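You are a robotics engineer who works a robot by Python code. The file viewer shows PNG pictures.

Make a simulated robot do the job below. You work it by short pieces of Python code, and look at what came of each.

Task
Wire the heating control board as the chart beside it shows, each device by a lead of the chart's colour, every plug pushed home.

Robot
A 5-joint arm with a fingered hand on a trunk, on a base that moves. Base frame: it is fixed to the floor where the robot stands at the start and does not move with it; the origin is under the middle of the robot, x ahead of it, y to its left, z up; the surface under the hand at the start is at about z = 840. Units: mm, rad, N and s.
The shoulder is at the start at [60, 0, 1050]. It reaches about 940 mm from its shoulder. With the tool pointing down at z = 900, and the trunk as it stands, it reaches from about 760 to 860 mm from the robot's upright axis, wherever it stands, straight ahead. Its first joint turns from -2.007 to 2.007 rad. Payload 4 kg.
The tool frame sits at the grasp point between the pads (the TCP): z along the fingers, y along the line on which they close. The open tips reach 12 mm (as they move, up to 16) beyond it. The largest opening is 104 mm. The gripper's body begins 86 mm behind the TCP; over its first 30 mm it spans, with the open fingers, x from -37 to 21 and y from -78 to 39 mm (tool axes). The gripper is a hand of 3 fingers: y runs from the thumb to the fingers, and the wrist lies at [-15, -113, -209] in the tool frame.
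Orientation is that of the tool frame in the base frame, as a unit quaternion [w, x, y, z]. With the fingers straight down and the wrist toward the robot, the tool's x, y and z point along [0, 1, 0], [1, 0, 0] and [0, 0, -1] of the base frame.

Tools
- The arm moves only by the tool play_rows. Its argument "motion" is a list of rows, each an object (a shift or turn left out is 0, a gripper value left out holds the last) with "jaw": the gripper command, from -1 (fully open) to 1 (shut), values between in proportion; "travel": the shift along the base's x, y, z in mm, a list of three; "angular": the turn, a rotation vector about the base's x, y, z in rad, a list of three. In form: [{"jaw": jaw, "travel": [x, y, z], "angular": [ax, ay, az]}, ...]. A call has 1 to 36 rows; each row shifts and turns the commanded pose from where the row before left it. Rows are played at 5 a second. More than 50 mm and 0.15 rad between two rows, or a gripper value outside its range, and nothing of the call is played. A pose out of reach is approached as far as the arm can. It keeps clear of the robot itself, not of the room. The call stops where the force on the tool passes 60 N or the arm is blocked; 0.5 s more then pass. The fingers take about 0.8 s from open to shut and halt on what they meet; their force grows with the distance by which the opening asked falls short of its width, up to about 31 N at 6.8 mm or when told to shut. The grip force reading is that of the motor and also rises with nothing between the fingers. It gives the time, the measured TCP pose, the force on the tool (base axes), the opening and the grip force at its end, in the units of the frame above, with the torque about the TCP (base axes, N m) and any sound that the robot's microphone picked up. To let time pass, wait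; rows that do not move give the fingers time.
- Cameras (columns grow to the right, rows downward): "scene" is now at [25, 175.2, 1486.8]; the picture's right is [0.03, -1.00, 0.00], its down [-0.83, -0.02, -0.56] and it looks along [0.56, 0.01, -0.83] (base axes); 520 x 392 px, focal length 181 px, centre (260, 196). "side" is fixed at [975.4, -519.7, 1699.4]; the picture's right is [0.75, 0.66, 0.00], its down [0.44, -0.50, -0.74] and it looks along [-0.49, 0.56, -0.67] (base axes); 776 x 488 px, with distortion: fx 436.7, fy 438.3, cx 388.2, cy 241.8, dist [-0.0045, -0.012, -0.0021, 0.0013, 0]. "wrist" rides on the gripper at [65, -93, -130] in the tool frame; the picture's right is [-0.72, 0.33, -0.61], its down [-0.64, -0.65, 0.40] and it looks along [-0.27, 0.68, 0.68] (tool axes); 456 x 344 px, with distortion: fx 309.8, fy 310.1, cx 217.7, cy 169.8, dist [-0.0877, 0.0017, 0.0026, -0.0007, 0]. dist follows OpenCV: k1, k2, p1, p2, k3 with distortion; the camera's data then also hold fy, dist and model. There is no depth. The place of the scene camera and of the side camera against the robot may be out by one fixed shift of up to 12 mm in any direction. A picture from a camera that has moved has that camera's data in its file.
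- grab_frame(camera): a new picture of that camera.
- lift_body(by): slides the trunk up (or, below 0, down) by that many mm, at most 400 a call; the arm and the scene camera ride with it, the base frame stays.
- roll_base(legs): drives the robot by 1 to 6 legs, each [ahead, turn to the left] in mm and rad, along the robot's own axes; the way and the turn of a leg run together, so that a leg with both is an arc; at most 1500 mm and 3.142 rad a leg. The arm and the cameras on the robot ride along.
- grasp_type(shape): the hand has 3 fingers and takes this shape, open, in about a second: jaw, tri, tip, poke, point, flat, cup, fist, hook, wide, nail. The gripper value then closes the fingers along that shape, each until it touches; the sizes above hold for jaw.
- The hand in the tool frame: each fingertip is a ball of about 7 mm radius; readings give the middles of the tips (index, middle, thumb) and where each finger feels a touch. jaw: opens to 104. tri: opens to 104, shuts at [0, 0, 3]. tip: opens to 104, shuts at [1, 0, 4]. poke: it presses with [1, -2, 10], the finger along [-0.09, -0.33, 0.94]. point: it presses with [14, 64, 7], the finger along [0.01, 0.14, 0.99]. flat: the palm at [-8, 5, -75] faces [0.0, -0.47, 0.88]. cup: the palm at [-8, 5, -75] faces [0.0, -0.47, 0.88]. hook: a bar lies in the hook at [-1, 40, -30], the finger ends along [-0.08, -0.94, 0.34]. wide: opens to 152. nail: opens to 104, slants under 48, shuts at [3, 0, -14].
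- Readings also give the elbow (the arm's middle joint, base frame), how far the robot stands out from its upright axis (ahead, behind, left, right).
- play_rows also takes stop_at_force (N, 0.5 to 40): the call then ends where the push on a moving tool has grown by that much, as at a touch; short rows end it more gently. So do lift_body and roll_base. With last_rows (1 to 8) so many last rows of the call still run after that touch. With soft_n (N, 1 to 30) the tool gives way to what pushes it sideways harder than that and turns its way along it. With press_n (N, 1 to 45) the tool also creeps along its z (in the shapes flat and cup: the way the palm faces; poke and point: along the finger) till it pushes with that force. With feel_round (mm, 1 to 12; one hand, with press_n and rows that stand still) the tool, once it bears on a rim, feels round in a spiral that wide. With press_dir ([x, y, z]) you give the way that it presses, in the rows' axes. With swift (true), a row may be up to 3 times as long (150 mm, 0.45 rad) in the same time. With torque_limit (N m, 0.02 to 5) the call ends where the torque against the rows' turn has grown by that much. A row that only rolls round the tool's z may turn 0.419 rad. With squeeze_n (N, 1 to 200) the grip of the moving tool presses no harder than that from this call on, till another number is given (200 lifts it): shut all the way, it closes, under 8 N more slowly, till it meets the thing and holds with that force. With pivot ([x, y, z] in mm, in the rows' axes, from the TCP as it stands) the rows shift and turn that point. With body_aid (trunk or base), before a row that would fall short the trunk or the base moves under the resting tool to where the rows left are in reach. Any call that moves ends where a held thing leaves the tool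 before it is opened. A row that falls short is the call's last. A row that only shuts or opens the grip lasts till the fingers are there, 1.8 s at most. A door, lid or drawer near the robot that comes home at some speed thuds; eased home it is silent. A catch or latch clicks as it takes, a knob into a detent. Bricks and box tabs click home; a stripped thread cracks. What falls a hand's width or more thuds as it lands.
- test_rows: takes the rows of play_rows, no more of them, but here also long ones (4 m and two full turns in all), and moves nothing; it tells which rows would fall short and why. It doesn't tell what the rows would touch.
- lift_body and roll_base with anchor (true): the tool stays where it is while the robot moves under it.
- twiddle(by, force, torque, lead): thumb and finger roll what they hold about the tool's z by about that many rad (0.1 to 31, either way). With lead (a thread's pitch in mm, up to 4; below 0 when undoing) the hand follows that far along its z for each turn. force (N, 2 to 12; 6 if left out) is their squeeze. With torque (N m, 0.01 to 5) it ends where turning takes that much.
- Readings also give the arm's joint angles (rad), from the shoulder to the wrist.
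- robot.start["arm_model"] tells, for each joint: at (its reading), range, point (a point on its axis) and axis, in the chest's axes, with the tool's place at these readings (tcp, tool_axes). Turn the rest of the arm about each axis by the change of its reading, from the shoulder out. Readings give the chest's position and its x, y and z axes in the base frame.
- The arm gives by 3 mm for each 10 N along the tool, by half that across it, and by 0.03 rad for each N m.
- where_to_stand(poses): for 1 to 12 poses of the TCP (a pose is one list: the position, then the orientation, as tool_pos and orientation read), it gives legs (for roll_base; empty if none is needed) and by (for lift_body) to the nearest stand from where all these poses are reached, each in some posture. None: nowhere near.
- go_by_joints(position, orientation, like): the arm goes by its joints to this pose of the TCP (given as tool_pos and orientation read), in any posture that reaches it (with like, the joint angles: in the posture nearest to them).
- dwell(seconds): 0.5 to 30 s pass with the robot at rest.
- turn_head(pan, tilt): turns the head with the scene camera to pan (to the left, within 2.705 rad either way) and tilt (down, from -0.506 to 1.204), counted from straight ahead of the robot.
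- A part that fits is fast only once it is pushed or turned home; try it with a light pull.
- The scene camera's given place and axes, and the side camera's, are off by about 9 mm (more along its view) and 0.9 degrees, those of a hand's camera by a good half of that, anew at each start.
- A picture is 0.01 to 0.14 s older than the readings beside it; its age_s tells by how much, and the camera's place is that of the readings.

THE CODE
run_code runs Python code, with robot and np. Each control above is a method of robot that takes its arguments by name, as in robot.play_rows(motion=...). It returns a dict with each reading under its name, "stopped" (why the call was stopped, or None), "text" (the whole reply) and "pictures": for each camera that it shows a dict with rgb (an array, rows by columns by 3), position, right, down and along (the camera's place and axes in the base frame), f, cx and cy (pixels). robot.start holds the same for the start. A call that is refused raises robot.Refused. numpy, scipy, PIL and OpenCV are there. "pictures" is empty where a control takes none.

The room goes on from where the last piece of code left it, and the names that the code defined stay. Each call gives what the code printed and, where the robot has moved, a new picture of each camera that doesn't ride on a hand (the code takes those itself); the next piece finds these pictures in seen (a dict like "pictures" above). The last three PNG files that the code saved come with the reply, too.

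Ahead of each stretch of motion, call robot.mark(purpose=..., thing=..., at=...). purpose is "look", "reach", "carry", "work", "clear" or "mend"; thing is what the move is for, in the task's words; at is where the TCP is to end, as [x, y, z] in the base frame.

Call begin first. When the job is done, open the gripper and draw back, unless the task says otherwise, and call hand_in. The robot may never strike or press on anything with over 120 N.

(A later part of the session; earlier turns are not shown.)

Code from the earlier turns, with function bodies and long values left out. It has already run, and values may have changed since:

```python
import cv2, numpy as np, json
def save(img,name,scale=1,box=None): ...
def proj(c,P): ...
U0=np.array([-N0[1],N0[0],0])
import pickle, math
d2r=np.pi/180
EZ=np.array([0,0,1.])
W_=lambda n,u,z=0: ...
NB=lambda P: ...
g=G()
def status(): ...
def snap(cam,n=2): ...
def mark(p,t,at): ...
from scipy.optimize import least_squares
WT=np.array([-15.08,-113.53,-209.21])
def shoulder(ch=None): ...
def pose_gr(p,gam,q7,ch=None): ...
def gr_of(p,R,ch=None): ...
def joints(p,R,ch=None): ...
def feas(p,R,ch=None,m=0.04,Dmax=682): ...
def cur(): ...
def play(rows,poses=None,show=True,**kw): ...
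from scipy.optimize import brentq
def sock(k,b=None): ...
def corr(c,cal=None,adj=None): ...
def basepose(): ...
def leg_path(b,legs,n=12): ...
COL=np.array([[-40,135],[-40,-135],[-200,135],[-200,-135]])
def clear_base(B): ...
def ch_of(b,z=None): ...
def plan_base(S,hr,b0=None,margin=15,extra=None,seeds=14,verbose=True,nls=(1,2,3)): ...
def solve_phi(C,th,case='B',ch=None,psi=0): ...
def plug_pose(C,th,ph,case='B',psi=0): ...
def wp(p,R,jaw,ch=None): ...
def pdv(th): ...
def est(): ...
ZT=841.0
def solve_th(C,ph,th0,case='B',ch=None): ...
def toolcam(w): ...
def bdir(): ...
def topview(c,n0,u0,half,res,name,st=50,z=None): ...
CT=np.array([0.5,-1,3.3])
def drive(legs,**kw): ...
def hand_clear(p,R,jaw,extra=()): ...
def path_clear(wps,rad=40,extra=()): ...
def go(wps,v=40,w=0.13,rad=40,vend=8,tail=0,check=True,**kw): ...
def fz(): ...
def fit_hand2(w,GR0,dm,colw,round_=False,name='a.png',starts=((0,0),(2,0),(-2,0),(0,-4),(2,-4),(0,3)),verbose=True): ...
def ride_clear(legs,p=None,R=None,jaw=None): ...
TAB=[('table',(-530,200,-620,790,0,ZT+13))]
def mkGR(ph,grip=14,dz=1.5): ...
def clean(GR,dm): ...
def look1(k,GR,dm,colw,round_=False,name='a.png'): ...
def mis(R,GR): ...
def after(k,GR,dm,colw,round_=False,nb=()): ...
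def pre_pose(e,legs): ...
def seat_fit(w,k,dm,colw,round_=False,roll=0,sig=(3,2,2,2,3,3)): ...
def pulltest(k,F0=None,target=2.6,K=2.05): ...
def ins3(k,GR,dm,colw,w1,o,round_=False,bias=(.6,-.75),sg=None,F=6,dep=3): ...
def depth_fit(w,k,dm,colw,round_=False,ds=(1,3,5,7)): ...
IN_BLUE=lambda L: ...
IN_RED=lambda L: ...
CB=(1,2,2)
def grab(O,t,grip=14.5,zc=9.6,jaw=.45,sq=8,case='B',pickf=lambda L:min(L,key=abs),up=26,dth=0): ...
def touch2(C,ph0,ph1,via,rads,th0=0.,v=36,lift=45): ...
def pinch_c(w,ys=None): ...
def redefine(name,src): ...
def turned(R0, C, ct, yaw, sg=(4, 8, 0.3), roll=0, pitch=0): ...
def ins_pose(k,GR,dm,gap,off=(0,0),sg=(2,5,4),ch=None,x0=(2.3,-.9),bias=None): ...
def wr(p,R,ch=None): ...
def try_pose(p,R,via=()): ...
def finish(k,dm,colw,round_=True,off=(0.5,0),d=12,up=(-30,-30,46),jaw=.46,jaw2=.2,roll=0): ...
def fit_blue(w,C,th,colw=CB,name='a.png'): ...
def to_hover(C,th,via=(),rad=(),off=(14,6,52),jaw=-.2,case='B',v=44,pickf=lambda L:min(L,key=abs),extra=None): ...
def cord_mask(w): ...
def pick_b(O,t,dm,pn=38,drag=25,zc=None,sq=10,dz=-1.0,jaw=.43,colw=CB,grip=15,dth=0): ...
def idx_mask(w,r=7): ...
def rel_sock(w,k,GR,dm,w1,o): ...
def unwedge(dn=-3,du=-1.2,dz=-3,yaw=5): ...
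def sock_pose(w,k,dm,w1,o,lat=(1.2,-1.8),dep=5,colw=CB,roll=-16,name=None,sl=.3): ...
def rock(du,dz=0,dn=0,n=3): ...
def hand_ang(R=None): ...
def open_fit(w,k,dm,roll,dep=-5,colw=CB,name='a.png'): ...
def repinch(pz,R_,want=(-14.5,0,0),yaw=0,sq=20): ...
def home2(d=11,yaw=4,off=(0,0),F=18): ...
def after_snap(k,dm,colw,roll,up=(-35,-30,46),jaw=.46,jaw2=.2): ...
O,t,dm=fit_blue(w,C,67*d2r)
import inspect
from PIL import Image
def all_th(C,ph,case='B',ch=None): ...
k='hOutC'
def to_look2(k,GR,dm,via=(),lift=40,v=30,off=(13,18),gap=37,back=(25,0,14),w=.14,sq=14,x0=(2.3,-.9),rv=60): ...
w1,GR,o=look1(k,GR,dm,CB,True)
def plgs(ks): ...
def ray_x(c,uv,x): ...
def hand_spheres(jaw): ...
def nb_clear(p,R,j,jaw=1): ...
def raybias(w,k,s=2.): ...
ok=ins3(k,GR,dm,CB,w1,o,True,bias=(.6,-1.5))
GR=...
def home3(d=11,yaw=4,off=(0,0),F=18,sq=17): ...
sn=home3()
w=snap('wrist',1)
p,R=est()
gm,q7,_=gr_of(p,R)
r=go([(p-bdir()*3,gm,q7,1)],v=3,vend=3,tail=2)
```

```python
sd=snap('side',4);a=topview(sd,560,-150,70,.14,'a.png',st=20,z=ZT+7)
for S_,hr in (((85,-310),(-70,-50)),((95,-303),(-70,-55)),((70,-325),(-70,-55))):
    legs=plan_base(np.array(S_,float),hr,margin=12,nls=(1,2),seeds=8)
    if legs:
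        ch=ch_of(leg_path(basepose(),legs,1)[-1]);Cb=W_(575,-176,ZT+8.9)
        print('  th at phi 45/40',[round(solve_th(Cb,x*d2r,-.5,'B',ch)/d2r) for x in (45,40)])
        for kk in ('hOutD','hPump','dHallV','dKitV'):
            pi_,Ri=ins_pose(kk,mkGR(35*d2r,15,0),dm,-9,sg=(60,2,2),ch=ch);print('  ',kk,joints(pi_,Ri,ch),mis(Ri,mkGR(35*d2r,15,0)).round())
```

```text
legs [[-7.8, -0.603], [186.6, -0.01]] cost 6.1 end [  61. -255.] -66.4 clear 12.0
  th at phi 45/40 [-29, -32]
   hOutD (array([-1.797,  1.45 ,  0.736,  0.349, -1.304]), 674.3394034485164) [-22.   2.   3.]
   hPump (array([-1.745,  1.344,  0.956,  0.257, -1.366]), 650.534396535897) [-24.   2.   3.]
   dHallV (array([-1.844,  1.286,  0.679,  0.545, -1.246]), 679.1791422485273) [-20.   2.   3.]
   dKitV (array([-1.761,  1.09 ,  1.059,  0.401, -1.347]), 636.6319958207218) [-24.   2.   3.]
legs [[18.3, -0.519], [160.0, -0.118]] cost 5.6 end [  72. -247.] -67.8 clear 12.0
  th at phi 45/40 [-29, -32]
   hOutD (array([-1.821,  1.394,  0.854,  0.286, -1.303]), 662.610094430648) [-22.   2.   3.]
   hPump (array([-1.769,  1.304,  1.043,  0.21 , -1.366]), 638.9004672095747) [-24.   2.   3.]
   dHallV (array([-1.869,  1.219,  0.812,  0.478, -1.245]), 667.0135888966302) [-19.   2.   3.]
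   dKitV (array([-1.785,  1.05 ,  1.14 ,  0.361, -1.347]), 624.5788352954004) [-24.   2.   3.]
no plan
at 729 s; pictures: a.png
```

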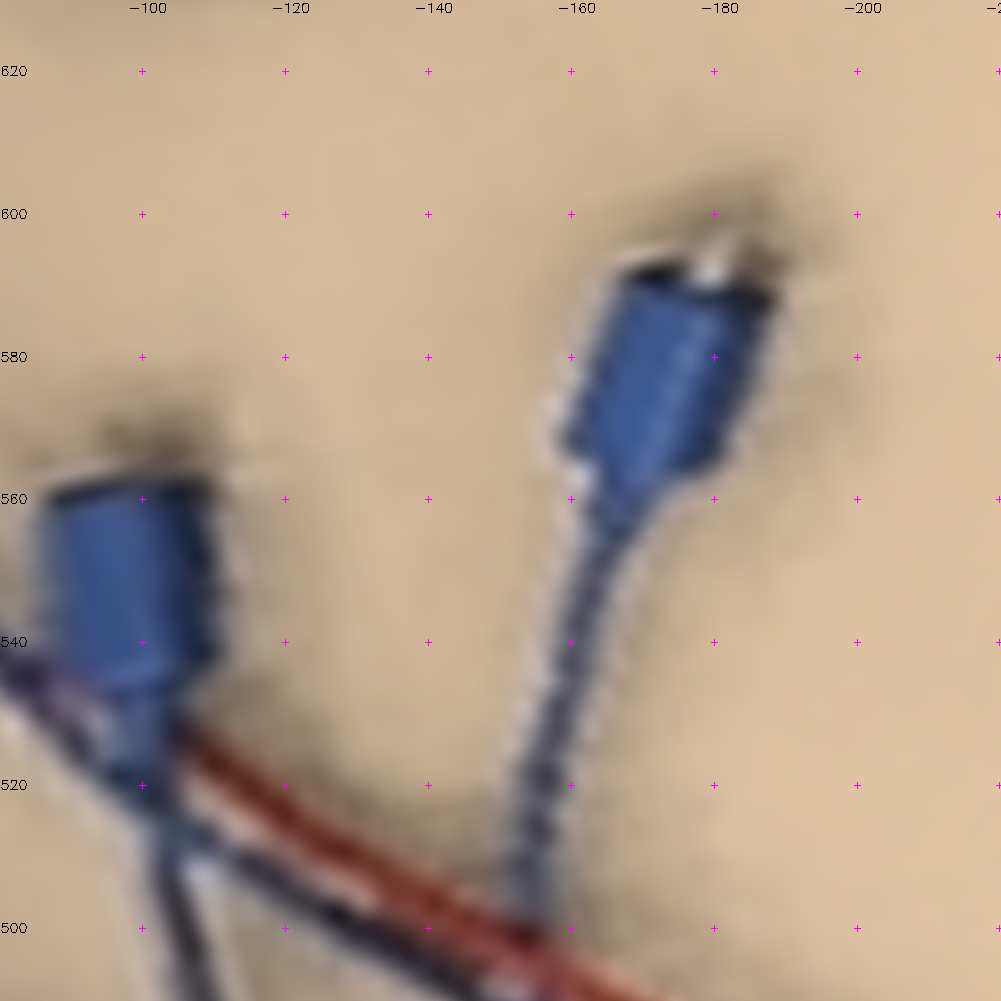

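```python
Cb=W_(577,-174,ZT+8.9)
for S_,hr in (((135,-283),(-66,-55)),((120,-290),(-66,-55))):
    legs=plan_base(np.array(S_,float),hr,margin=12,nls=(1,2),seeds=8)
    if legs:
        ch=ch_of(leg_path(basepose(),legs,1)[-1])
        for x in (45,33):
            th_=solve_th(Cb,x*d2r,-.5,'B',ch);pp,RR=plug_pose(Cb,th_,x*d2r);print('  phi',x,round(th_/d2r),joints(pp,RR,ch),int(np.linalg.norm((pp+RR@WT-shoulder(ch))[:2])))
        for kk in ('hOutD','hPump','dHallV','dKitV'):
            pi_,Ri=ins_pose(kk,mkGR(35*d2r,15,0),dm,-9,sg=(60,2,2),ch=ch);print('  ',kk,joints(pi_,Ri,ch),mis(Ri,mkGR(35*d2r,15,0)).round(),nb_clear(pi_,Ri,'hOutC')[0])
        Ca=W_(318,-165,ZT+8.9)
        for ph_ in solve_phi(Ca,160*d2r,'B',ch):
            pp,RR=plug_pose(Ca,160*d2r,ph_);print('  A1',ph_/d2r,joints(pp,RR,ch),feas(pp,RR,ch))
print(g.r['text'])
```

```text
no plan
no plan
time_s: 729.1
tool_pos: [587.0, 453.4, 919.2]
orientation: [0.327, -0.306, 0.875, -0.182]
contact_force: [2.8, 0.2, 0.5]
mean force: [2.89, 0.81, -0.78]
torque: [0.02, 0.01, -0.07]
grip_width: 8.7
gripper_force: 17.4
shape: tip
fingertips: [[0.8, 8.5, 3.5], [-7.7, -2.3, -58.4], [0.4, -9.6, 2.4]]
touch: [[0.7, 8.8, 2.6], -, [-0.4, -5.6, 2.4]]
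joint angles: [-1.002, 1.375, 0.0, 0.852, 0.0, 0.435, -1.529]
elbow: [305.4, 167.8, 1323.4]
joints allow a turn about the tool's z of: [0.175, -0.175]
trunk travel left (down, up): [-806.0, 184.0]
robot x, y, heading: [28.4, -87.4, -0.126]
stands out: [507.0, 286.0, 651.0, 326.0]
chest position: [28.6, -85.9, 1293.4]
chest axes: [[0.9923, -0.1239, -0.0004], [0.1239, 0.9923, -0.0003], [0.0004, 0.0003, 1.0]]
head pan, tilt: [0.45, 0.902]
at 729 s; pictures: none, as the robot has not moved
```

```python
print(COL)
for h_ in (-40,-50,-60,-68):
    print(h_,[(n_,int(clear_base([n_,-548+math.sqrt(358**2-(265-n_)**2),h_*d2r])[0])) for n_ in (60,80,100,120,140,160)])
for S_,hr in (((110,-295),(-68,-50)),((125,-283),(-68,-45)),((140,-270),(-68,-45))):
    legs=plan_base(np.array(S_,float),hr,margin=12,nls=(1,2,3),seeds=8)
```

```text
[[ -40  135]
 [ -40 -135]
 [-200  135]
 [-200 -135]]
-40 [(60, 13), (80, 13), (100, 13), (120, 13), (140, 13), (160, 0)]
-50 [(60, 13), (80, 13), (100, 13), (120, 13), (140, -1), (160, -21)]
-60 [(60, 13), (80, 13), (100, 13), (120, -1), (140, -21), (160, -41)]
-68 [(60, 13), (80, 13), (100, 5), (120, -14), (140, -34), (160, -54)]
no plan
legs [[59.9, -0.354], [118.1, -0.212]] cost 5.0 end [  99. -229.] -63.8 clear 14.0
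legs [[67.0, -0.29], [108.8, -0.171]] cost 4.7 end [ 108. -219.] -57.7 clear 15.0
at 729 s; pictures: none, as the robot has not moved
```

```python
legs=[[59.9,-0.354],[118.1,-0.212]];ch=ch_of(leg_path(basepose(),legs,1)[-1])
for x in (45,33):
    th_=solve_th(Cb,x*d2r,-.5,'B',ch);pp,RR=plug_pose(Cb,th_,x*d2r);print('  phi',x,round(th_/d2r),joints(pp,RR,ch),int(np.linalg.norm((pp+RR@WT-shoulder(ch))[:2])))
for kk in ('hOutD','hPump','dHallV','dKitV'):
    pi_,Ri=ins_pose(kk,mkGR(35*d2r,15,0),dm,-9,sg=(60,2,2),ch=ch);print('  ',kk,joints(pi_,Ri,ch),mis(Ri,mkGR(35*d2r,15,0)).round(),nb_clear(pi_,Ri,'hOutC')[0])
Ca=W_(318,-165,ZT+8.9)
for ph_ in solve_phi(Ca,160*d2r,'B',ch):
    pp,RR=plug_pose(Ca,160*d2r,ph_);print('  A1',ph_/d2r,joints(pp,RR,ch),feas(pp,RR,ch))
p,R=cur();print([nb_clear(p+d_,R,'hOutB',.5)[0] for d_ in (W_(0,0,0),W_(-4,-8,14),W_(-8,-14,24))],hand_clear(p,R,.5))
```

```text
  phi 45 -30 (array([-1.402,  1.251,  2.128, -1.208, -1.029]), 402.4273737802548) 286
  phi 33 -38 (array([-1.387,  1.165,  2.119, -0.979, -0.823]), 405.01792689505777) 313
   hOutD (array([-1.753,  1.272,  1.12 ,  0.14 , -1.3  ]), 627.630177517373) [-22.   2.   3.] 6.4
   hPump (array([-1.697,  1.207,  1.264,  0.087, -1.366]), 604.1756243523363) [-24.   2.   3.] 47.7
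   dHallV (array([-1.803,  1.075,  1.1  ,  0.331, -1.24 ]), 630.6630056733821) [-19.   2.   3.] 99.0
   dKitV (array([-1.714,  0.946,  1.35 ,  0.255, -1.346]), 588.5090585660947) [-24.   2.   3.] 99.0
  A1 49.750695851725865 (array([-1.543,  1.301,  1.734,  1.135,  2.042]), 506.19994755404423) True
[np.float64(2.2), np.float64(18.3), np.float64(30.8)] (4.8, 'hub', array([  0., -19.,   3.]))
at 729 s; pictures: none, as the robot has not moved
```

```python
def release(off=(-10,4,22),jaw=.44,then=(),rad=(),v=36,jaw2=None):
    p,R=cur();mark('clear',g.thing,then[-1][0] if then else p+W_(*off))
    play([{'jaw':jaw}],show=False)
    p,R=cur();gm,q7,_=gr_of(p,R);g.cmd=None
    return p,gm,q7
th_=solve_th(Cb,45*d2r,-.5,'B',ch);pp,RR=plug_pose(Cb,th_,45*d2r);e=wp(pp-RR@np.array([14,6,52.])+EZ*25,RR,-.2,ch);e0=pre_pose(e,legs);print(NB(e[0]),NB(e0[0]),ride_clear(legs,e0[0],pose_gr(*e0[:3]),-.2))
p,gm,q7=release()
go([(p+W_(-10,4,22),gm,q7,.44),(p+W_(-35,-22,46),gm,q7,.2)],v=25,rad=15,vend=14)
w=snap('wrist',1);Image.fromarray(seat_fit(w,k,dm,CB,True,roll=-30*d2r,sig=(3,2,2,12,3,3))).save('a.png');save(w['rgb'],'b.png',2);g.wl=w
```

```text
[ 549.558 -163.79   924.256] [336.498 206.954 924.256] ((185.6, 'dev', array([-12.,  29., -28.])), array([ 550., -164.,  924.]))
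t 732.0 stop: None | tcp nuz [682.4 151.7 964. ] F nuz [-0.1 -0.2  0.4] w 40.2 gf 0.0 | base [  -9.5  -89.8 1293.3] -31.3 q [-0.998  1.131  1.218  0.314 -1.525]
   >> joints allow a turn about the tool's z of: [0.175, -0.175]
   err nuz [-0.4  1.2  0. ] rot [-0.03  0.02 -0.05]
hOutC offset [ 1.7 -0.2  0.5 -5.5 -1.8  2.3] rms 0.15
at 732 s; pictures: scene, side, a.png, b.png
```

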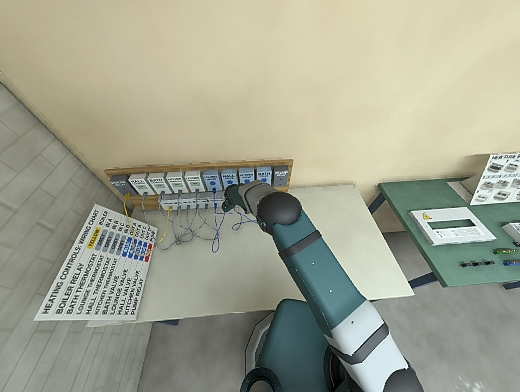

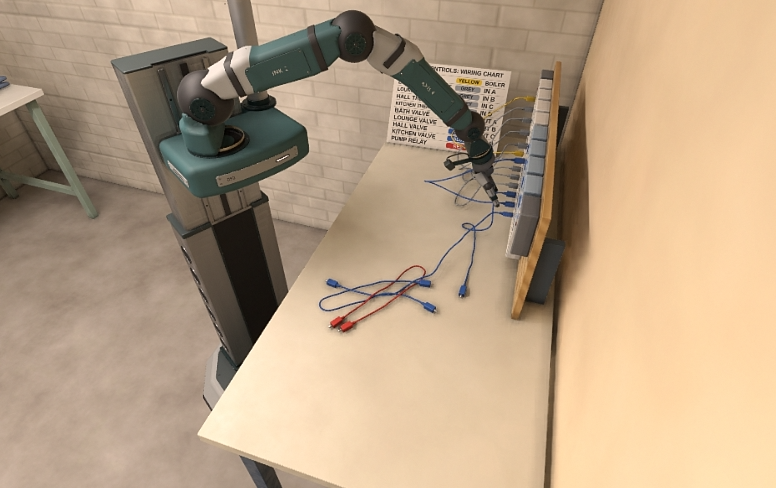

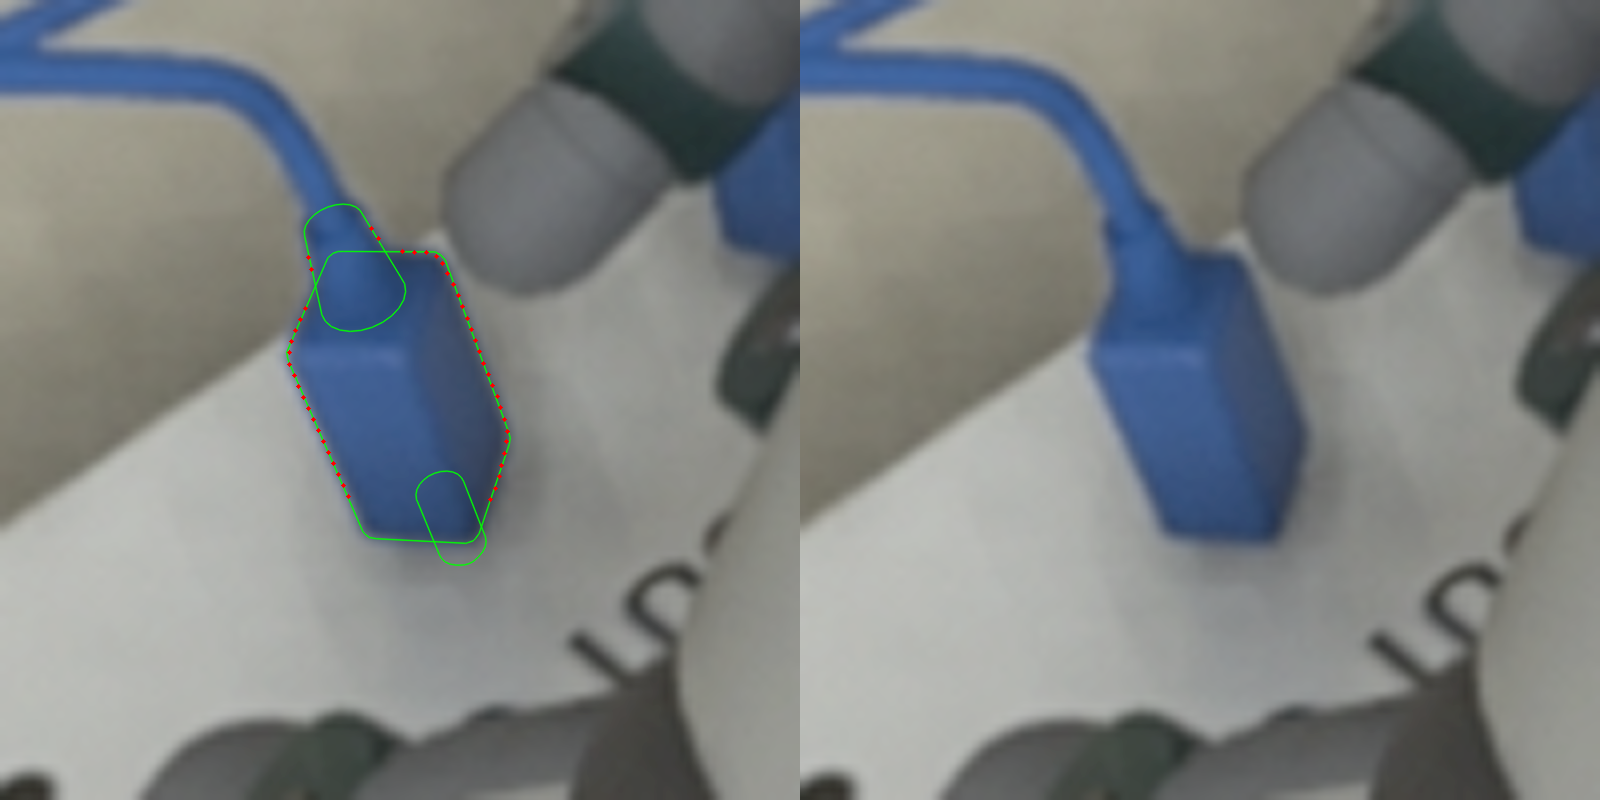

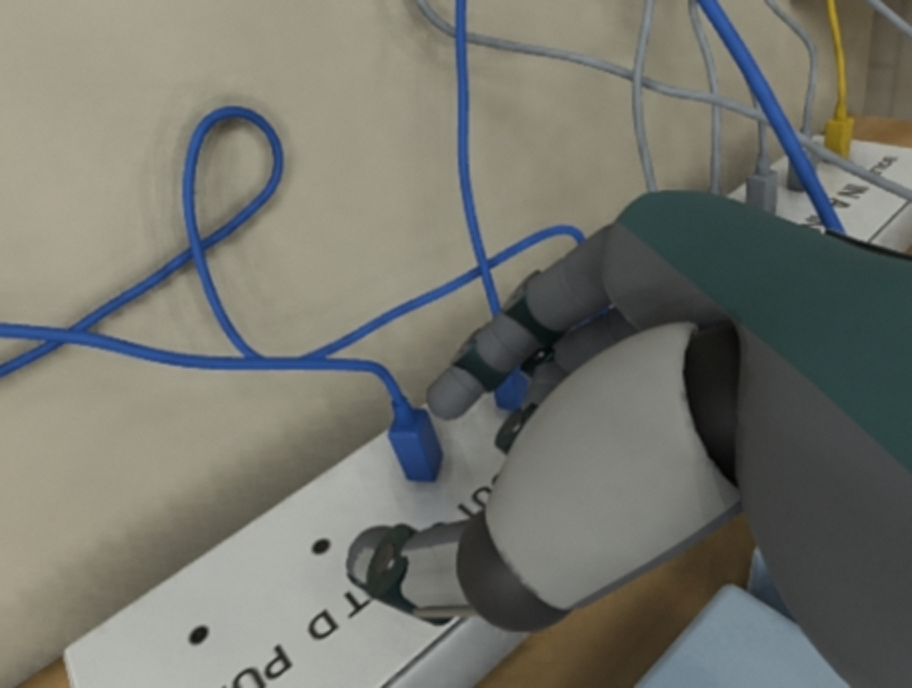

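```python
p,R=est();gm,q7,_=gr_of(p,R);g.thing='blue lead'
wps=[(W_(520,135,965),(gm+e0[1])/2,(q7+e0[2])/2,0),e0];print(path_clear(wps,[80,10],TAB),joints(e0[0],pose_gr(*e0[:3])),np.linalg.norm((e0[0]+pose_gr(*e0[:3])@WT-shoulder())[:2]))
mark('reach',g.thing,Cb)
go(wps,v=44,rad=[80,10],vend=8)
drive(legs);status()
w=snap('wrist',2);save(w['rgb'],'b.png',2)
O,t,dm=fit_blue(w,Cb,-20*d2r)
```

```text
(54.5, 'hub', array([  0., -32.,   3.])) (array([-1.434,  1.026,  2.348, -1.202, -0.995]), 337.32274915752123) 264.2220266436747
t 734.7 stop: None | tcp nuz [334.9 207.3 924. ] F nuz [ 0.4 -0.3 -0.5] w 62.4 gf 0.1 | base [  -9.6  -90.  1293.3] -31.3 q [-1.435  1.023  2.347 -1.199 -0.995]
   >> joints allow a turn about the tool's z of: [0.0, 0.0]
   err nuz [-1.6  0.3 -0.3] rot [-0.05  0.08 -0.05]
t 737.6 stop: None | tcp nuz [ 549.5 -159.2  924.4] F nuz [-0.2  0.2  0.4] w 62.4 gf 0.0 | base [  98.6 -227.1 1293.7] -63.3 q [-1.435  1.023  2.349 -1.199 -0.997]
t 737.6 stop: None | tcp nuz [ 549.5 -159.2  924.4] F nuz [-0.2  0.2  0.4] w 62.4 gf 0.0 | base [  98.6 -227.1 1293.7] -63.3 q [-1.435  1.023  2.349 -1.199 -0.997]
flat front [ 589.9 -177.2  847.1] th -20.3 [-0.3  1.5 -0.1 -0.1  0.2 -0.3] rms 0.12 n 61
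side front [ 588.8 -178.   848.3] th -21.9 [-1.   0.7  0.1 -2.1  0.1 -1.9] rms 0.73 n 58
at 738 s; pictures: scene, side, b.png, a.png
```

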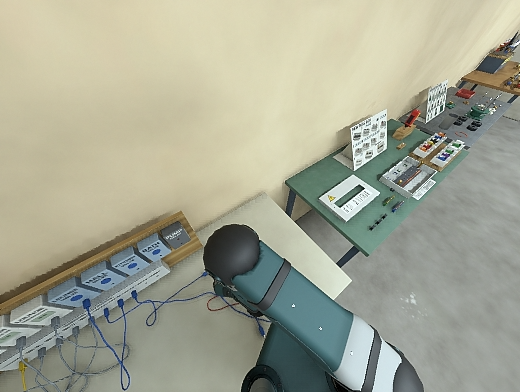

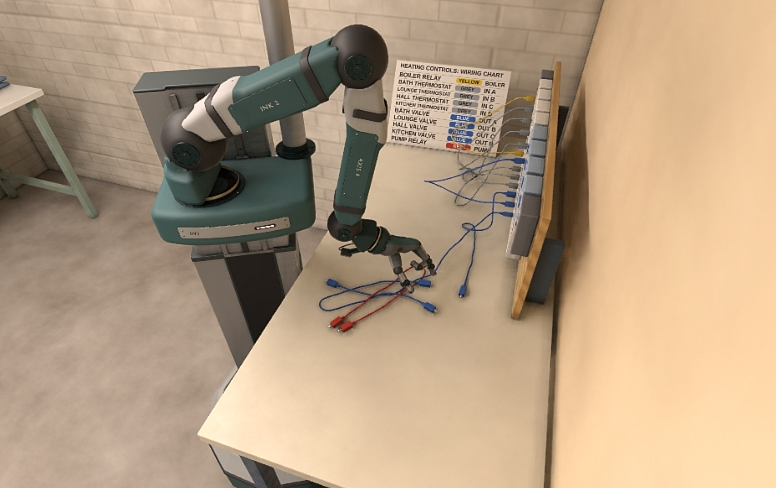

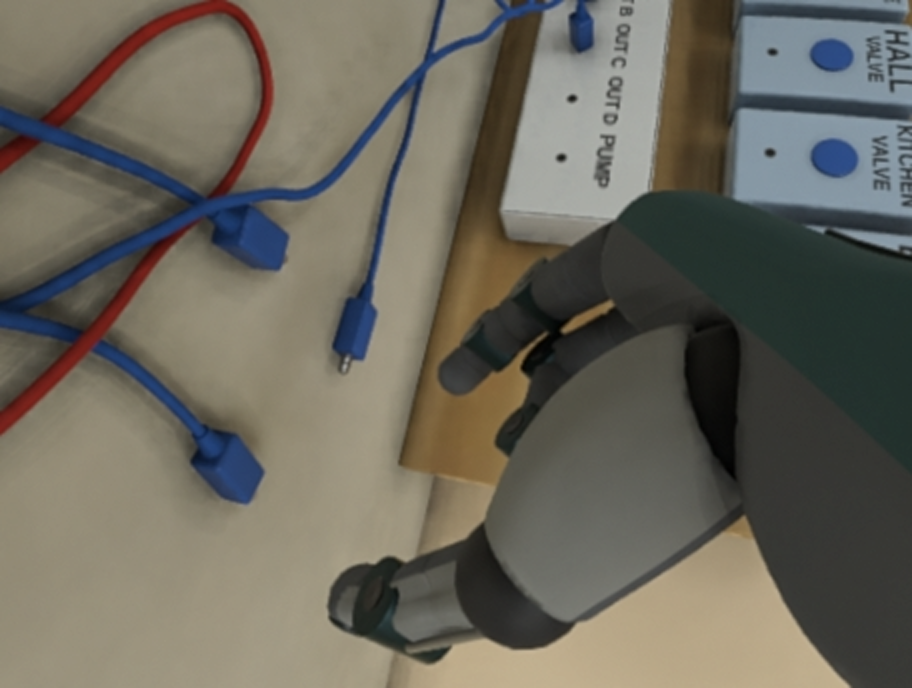

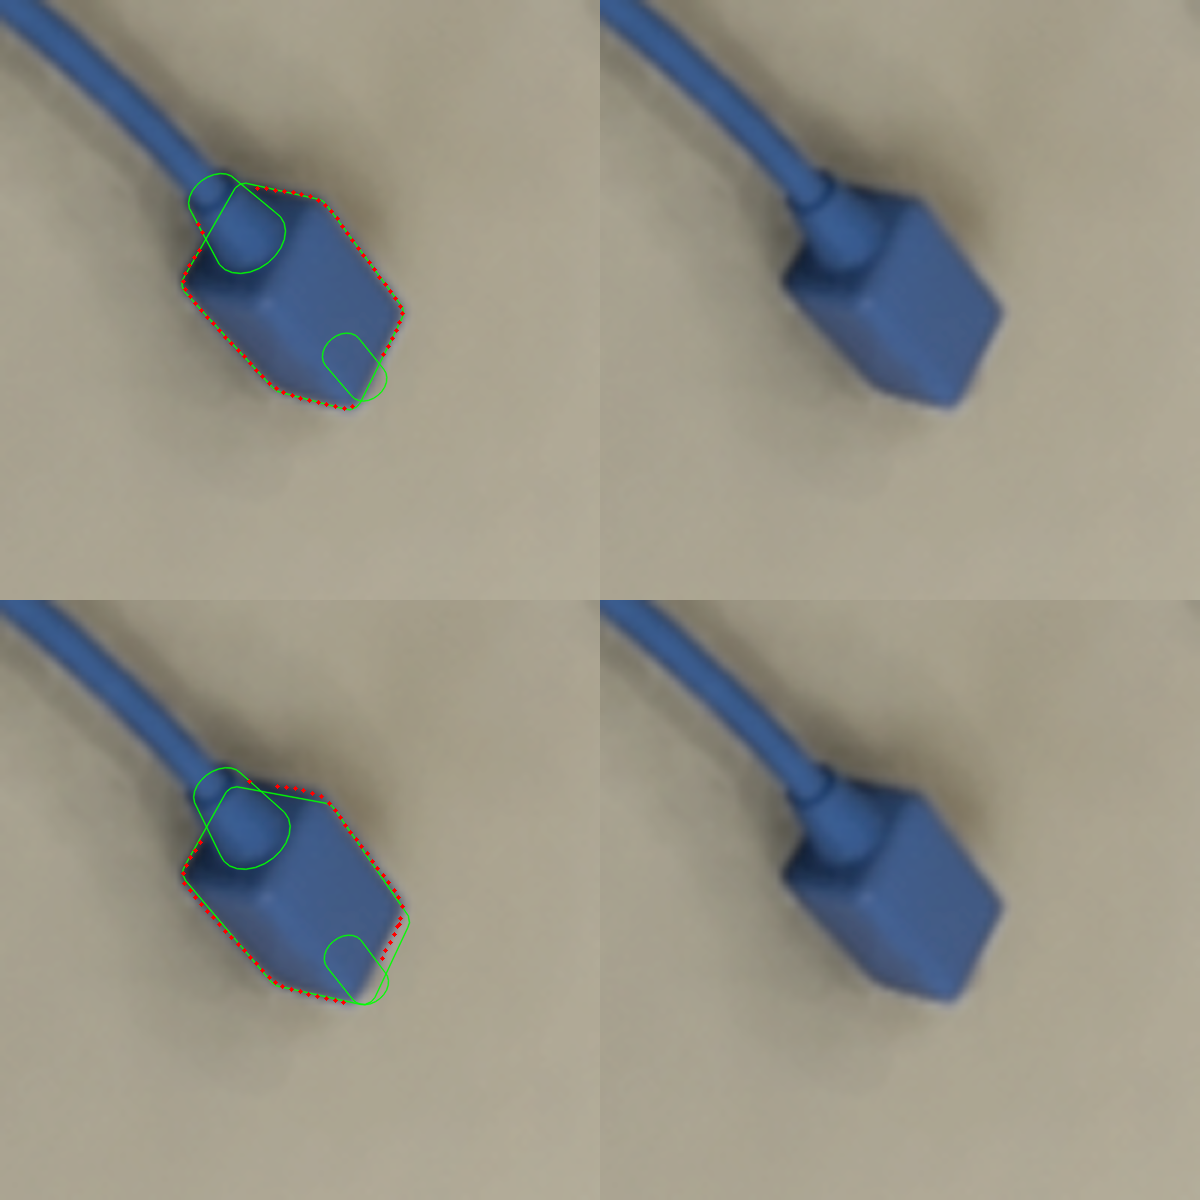

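```python
C=O-15*pdv(t);C[2]=ZT+8.9
def th_for(C,ph,psi,th0=-.5,ch=None): return brentq(lambda th:gr_of(*plug_pose(C,th,ph,'B',psi),ch)[2],th0-.6,th0+.6)
for phd in (42,45,48):
  for psd in (0,-4,-7):
    th_=th_for(C,phd*d2r,psd*d2r);pp,RR=plug_pose(C,th_,phd*d2r,'B',psd*d2r);H=hand_spheres(.43);z_=(pp+H[:,:3]@RR.T)[:,2]-H[:,3]-ZT
    print(phd,psd,'th',round(th_/d2r,1),feas(pp,RR),int(np.linalg.norm((pp+RR@WT-shoulder())[:2])),'index z',z_[0].round(1),'min',z_.min().round(1),'cam',z_[-1].round(),'wrist',z_[29].round())
```

```text
42 0 th -32.0 True 291 index z 1.8 min 1.5 cam 46.0 wrist 129.0
42 -4 th -29.6 True 299 index z 0.3 min 0.3 cam 53.0 wrist 136.0
42 -7 th -27.6 True 305 index z -0.8 min -0.8 cam 58.0 wrist 141.0
45 0 th -30.2 True 285 index z 1.8 min 1.5 cam 38.0 wrist 122.0
45 -4 th -28.0 True 292 index z 0.3 min 0.3 cam 45.0 wrist 129.0
45 -7 th -26.1 True 297 index z -0.8 min -0.8 cam 51.0 wrist 134.0
48 0 th -28.6 True 278 index z 1.7 min 1.5 cam 31.0 wrist 114.0
48 -4 th -26.5 True 285 index z 0.3 min 0.3 cam 38.0 wrist 122.0
48 -7 th -24.7 True 290 index z -0.8 min -0.8 cam 43.0 wrist 127.0
at 738 s; pictures: none, as the robot has not moved
```

```python
C=O-15.5*pdv(t);C[2]=ZT+8.9;ph=46*d2r;th_=th_for(C,ph,0);p,R=plug_pose(C,th_,ph)
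mark('reach',g.thing,p)
go([wp(p+EZ*24,R,.4),wp(p,R,.4)],v=22,rad=12,vend=2)
play([{'jaw':1}],squeeze_n=10)
w=snap('wrist',1);GR=fit_hand2(w,mkGR(ph,15,2.5),dm,CB,True,name='c.png',starts=((0,0),(0,3),(0,-4),(2,0),(-2,0)));print(g.r['fingertips'])
```

```text
t 739.1 stop: None | tcp nuz [ 574.  -170.3  852.2] F nuz [-0.1  0.2 -0.3] w 30.5 gf 0.1 | base [  98.5 -226.8 1293.7] -63.3 q [-1.398  1.262  2.131 -1.234 -1.042]
   >> joints allow a turn about the tool's z of: [0.0, 0.0]
   err nuz [-0.  -0.4 -0.4] rot [0.1  0.13 0.07]
t 740.6 stop: None | tcp nuz [ 574.  -170.1  852.4] F nuz [-0.4  0.3 -0.3] w 11.1 gf 9.5 | base [  98.5 -226.9 1293.7] -63.3 q [-1.398  1.262  2.133 -1.234 -1.042]
   >> mean force: [0.01, 0.16, 0.02] | touch: [[-0.2, 7.4, 3.7], -, [0.9, -7.4, 2.2]] | joints allow a turn about the tool's z of: [0.0, 0.0]
pinch in plug [-15.    0.1   1.6] phi 43.6 yaw 1.4 roll -2.2 rms 0.16 n 41 scores [np.float64(0.59), np.float64(0.59), np.float64(0.59), np.float64(0.58), np.float64(0.58)] tips [[-16.2, -0.3, 21.4], [-16.3, -0.2, 21.6], [-16.5, -0.4, 21.6]]
[[0.9, 11.0, 4.2], [-8.5, -3.9, -51.9], [0.3, -13.2, 3.4]]
at 741 s; pictures: scene, side, c.png
```

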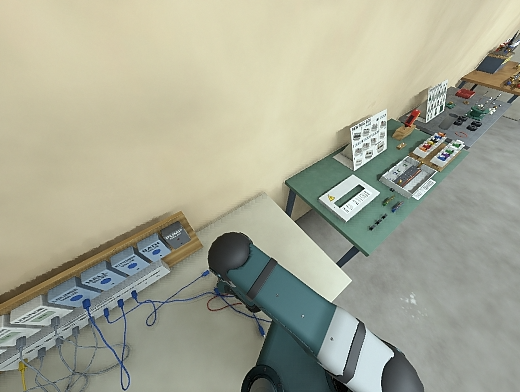

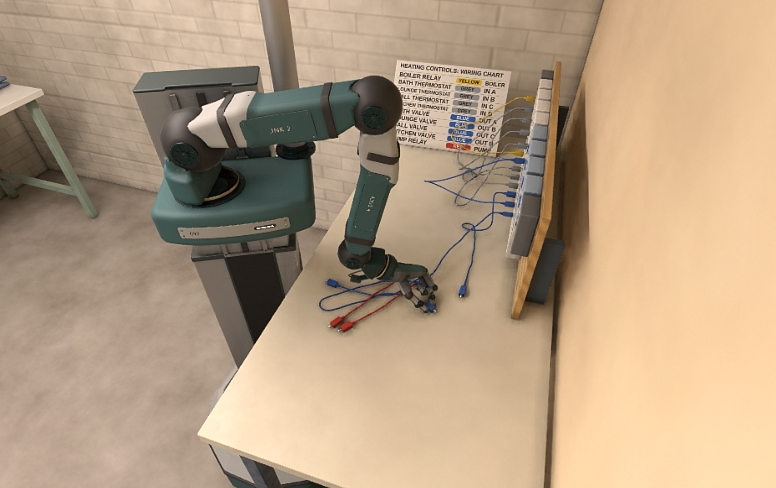

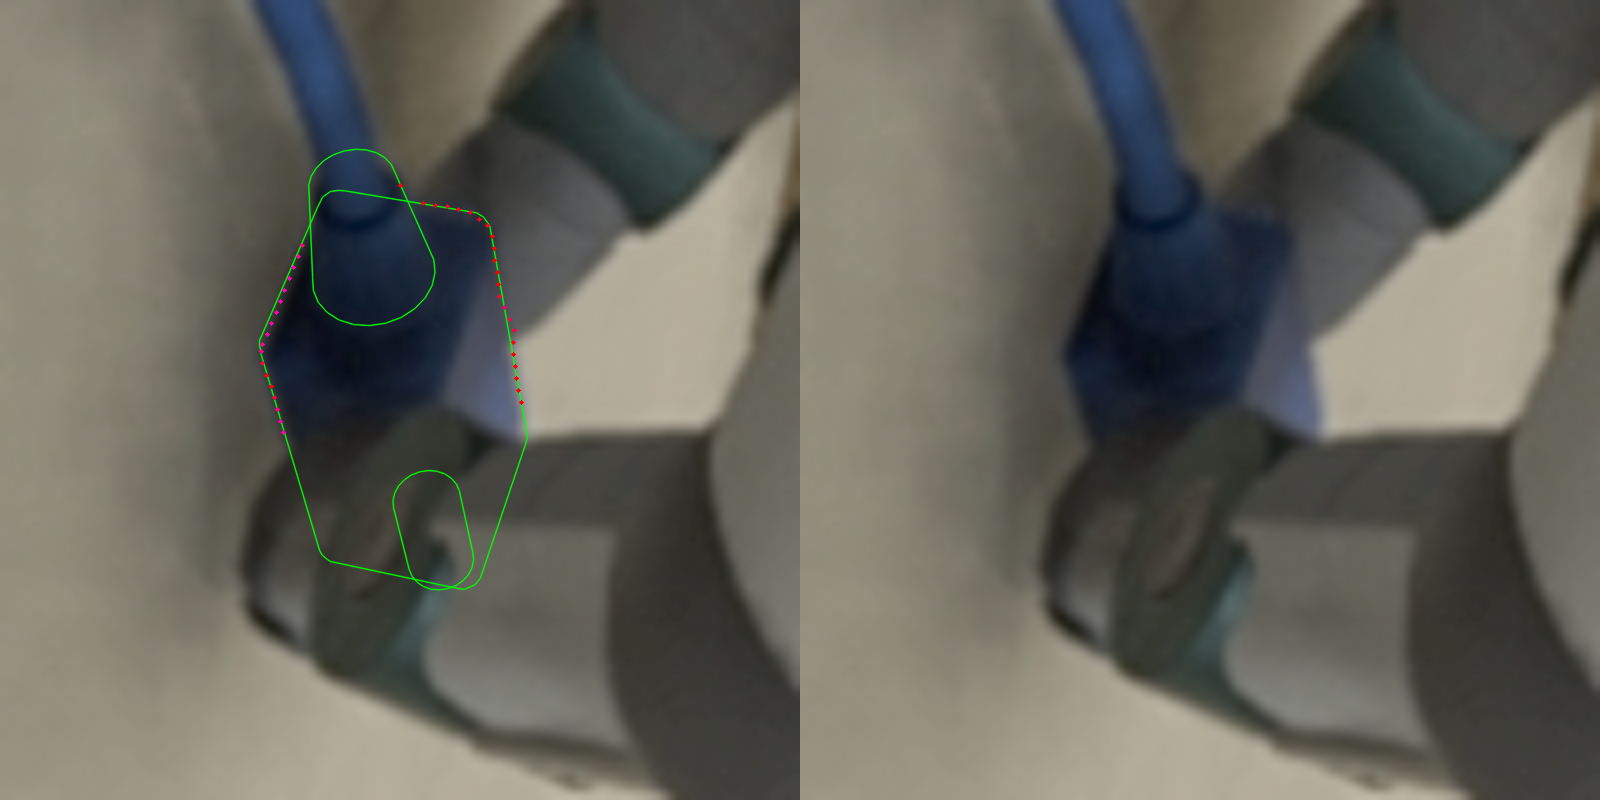

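```python
k='hOutD';Gc=clean(GR,dm)
pi_,Ri=ins_pose(k,Gc,dm,-9,sg=(60,2,2));print(joints(pi_,Ri),mis(Ri,Gc).round(),nb_clear(pi_,Ri,'hOutC'),hand_clear(pi_,Ri,1))
c=toolcam(w)
for gap,off in ((37,(13,18)),(37,(14,14)),(34,(16,16))):
    pi_,Ri=ins_pose(k,Gc,dm,gap,off,sg=(60,2,2));print(gap,off,proj(c,Ri.T@(sock(k)-pi_))[0].round(),nb_clear(pi_,Ri,'hOutC')[0])
to_look2(k,Gc,dm,lift=50,via=[(W_(625,-10,945),.6)],v=26,off=(13,17),gap=38)
w1,GR,o=look1(k,GR,dm,CB,True);g.w1=w1;print(o,raybias(w1,k));save(w1['rgb'],'b.png',2)
```

```text
(array([-1.745,  1.238,  1.273, -0.12 , -1.369]), 602.5598277565573) [-19.   2.   3.] (np.float64(11.4), array([  5.,  28., -30.]), 'dn 44 du -19 dz 11') (6.9, 'hub', array([  0., -12.,   3.]))
37 (13, 18) [182. 289.] 99.0
37 (14, 14) [186. 293.] 99.0
34 (16, 16) [181. 292.] 18.2
clear (54.1, 'hub', array([  0., -12.,   3.])) mis [-15.6   2.    3.5] (array([-1.799,  1.133,  1.473, -0.254, -1.295]), 564.4050669040417)
t 744.2 stop: None | tcp nuz [671.  135.4 934.9] F nuz [ 0.5 -0.1 -0.4] w 11.1 gf 14.3 | base [  98.5 -226.8 1293.8] -63.3 q [-1.801  1.131  1.475 -0.253 -1.295]
   >> touch: [[0.2, 7.1, 3.9], -, [0.1, -7.3, 3.1]] | joints allow a turn about the tool's z of: [0.0, 0.0]
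   err nuz [-1.2 -0.3  0.1] rot [ 0.03 -0.08  0.08]
pinch in plug [-14.9   0.    1.6] phi 35.6 yaw 2.3 roll -1.1 rms 0.18 n 45 scores [np.float64(0.84), np.float64(0.84), np.float64(0.82)] tips [[-18.4, 0.2, 19.0], [-18.5, 0.1, 18.9], [-18.6, 0.1, 19.1]]
    hOutD du -0.3 dz 2.3 area 36 size 6.8 x 6.8 True
  tip-model [-39.   14.5  20.9] mis [-15.3  10.1   4.6]
[-0.262  2.277] [ 0.706 -0.907]
at 744 s; pictures: scene, side, a.png, b.png
```

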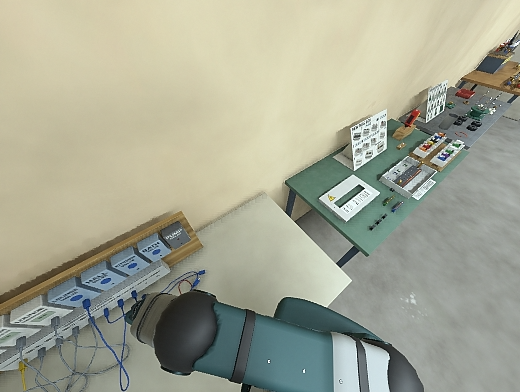

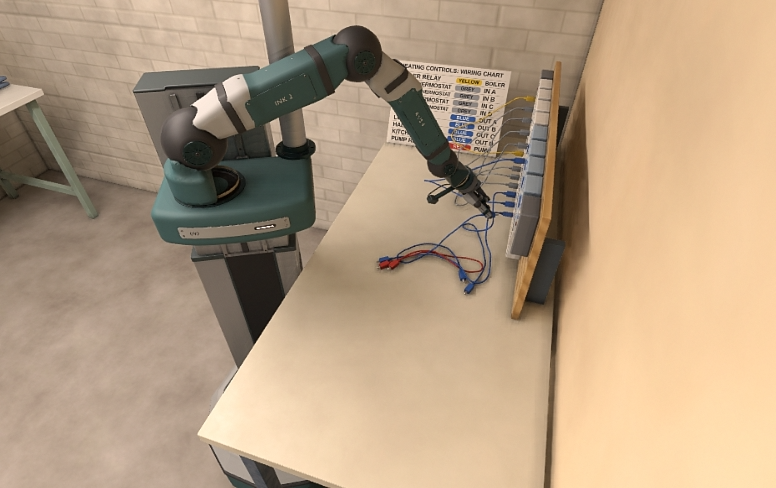

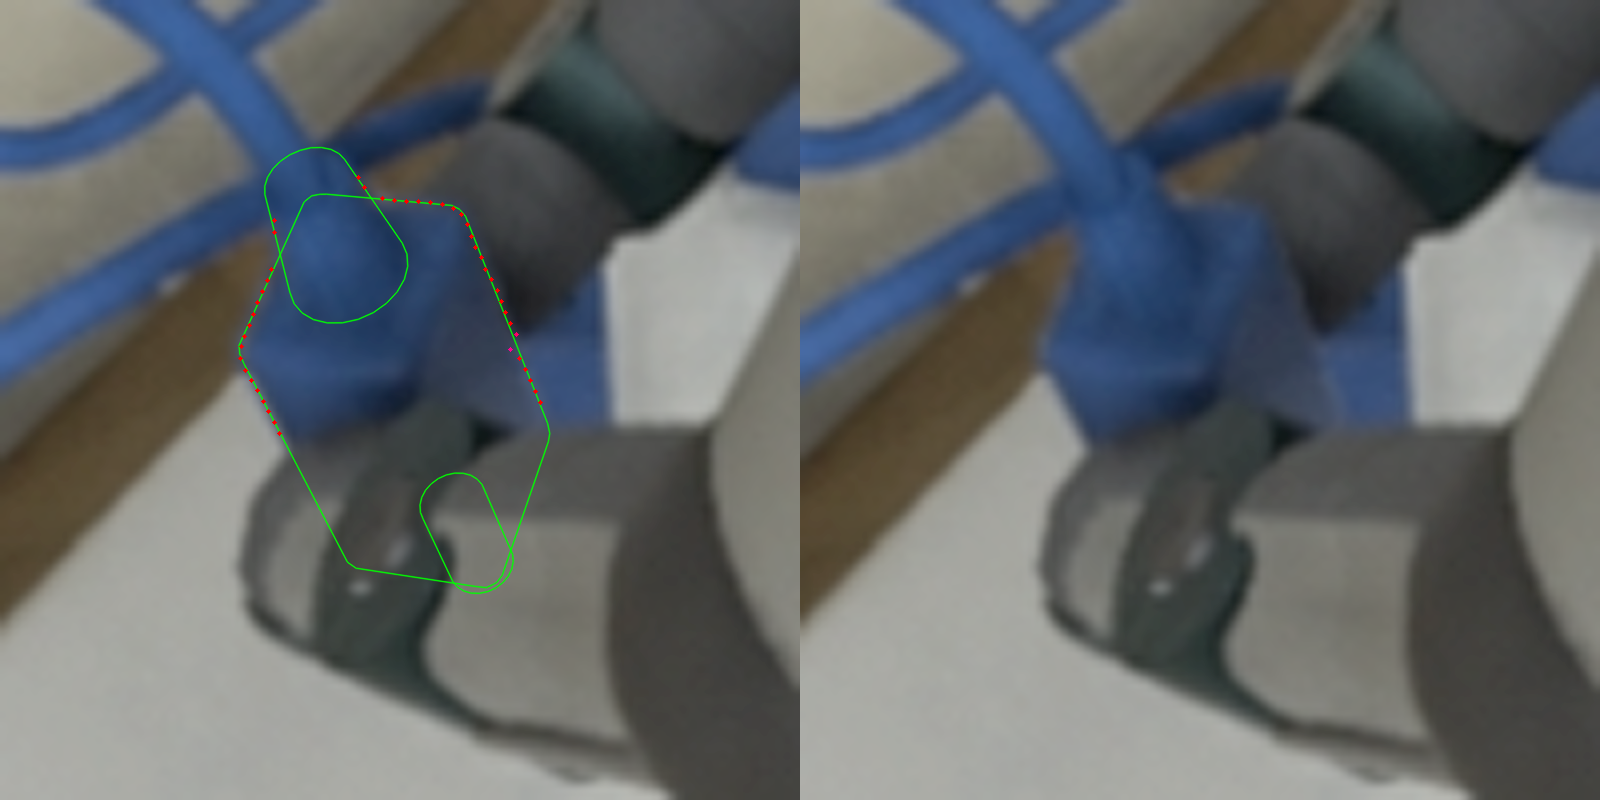

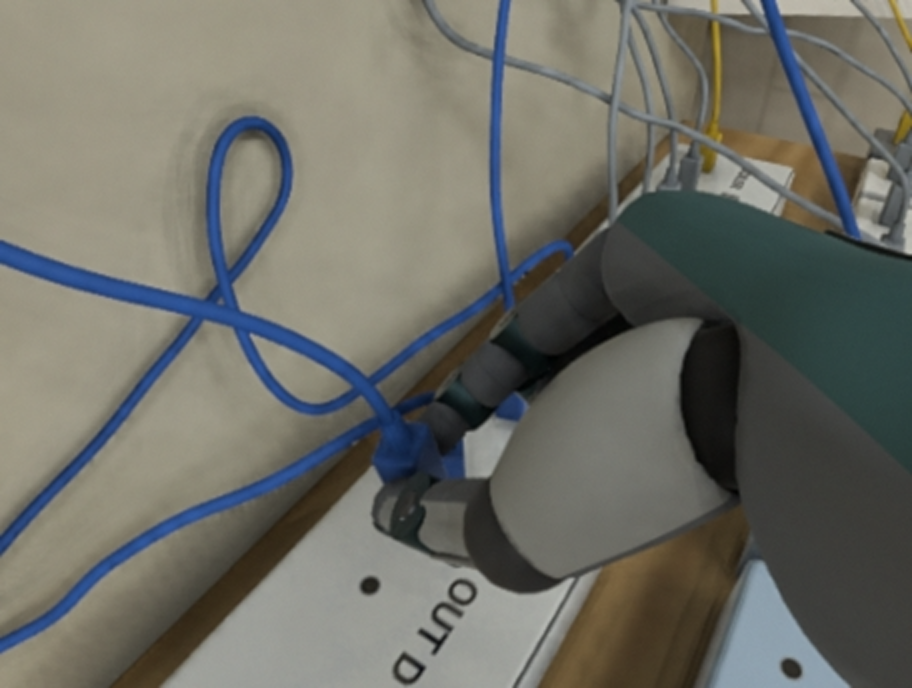

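```python
sd=snap('side',4);cs=corr(sd);cw=corr(w1)
def ray(c,uv):
    s=least_squares(lambda v:proj(c,c['position']+100*(c['along']+v[0]*c['right']+v[1]*c['down']))[0]-uv,[0,0]);d=c['along']+s.x[0]*c['right']+s.x[1]*c['down'];return d/np.linalg.norm(d)
x0,y0=440,185;S=12;im=cv2.resize(sd['rgb'][y0:y0+115,x0:x0+90],None,fx=S,fy=S,interpolation=cv2.INTER_LANCZOS4)
for uv in ((340,448),(250,490),(150,535),(60,608)):
    d=ray(cw,np.array(uv)/2-.25)
    for L_ in range(150,260,10):
        X=cw['position']+d*L_;q_=((proj(cs,X)[0]-[x0,y0]+.5)*S).astype(int);cv2.circle(im,tuple(q_),3,(255,0,0),-1)
        if L_%20==0: cv2.putText(im,str(L_),tuple(q_+[3,-5]),0,.35,(255,255,255),1)
    print(uv,[NB(cw['position']+d*L_).round().tolist() for L_ in (180,200,220)])
Image.fromarray(im).save('a.png')
```

```text
(340, 448) [[671.0, 127.0, 912.0], [686.0, 135.0, 902.0], [701.0, 143.0, 891.0]]
(250, 490) [[673.0, 103.0, 900.0], [689.0, 109.0, 888.0], [704.0, 114.0, 876.0]]
(150, 535) [[672.0, 78.0, 889.0], [687.0, 81.0, 876.0], [702.0, 83.0, 863.0]]
(60, 608) [[673.0, 52.0, 887.0], [688.0, 52.0, 874.0], [703.0, 52.0, 861.0]]
at 745 s; pictures: a.png
```

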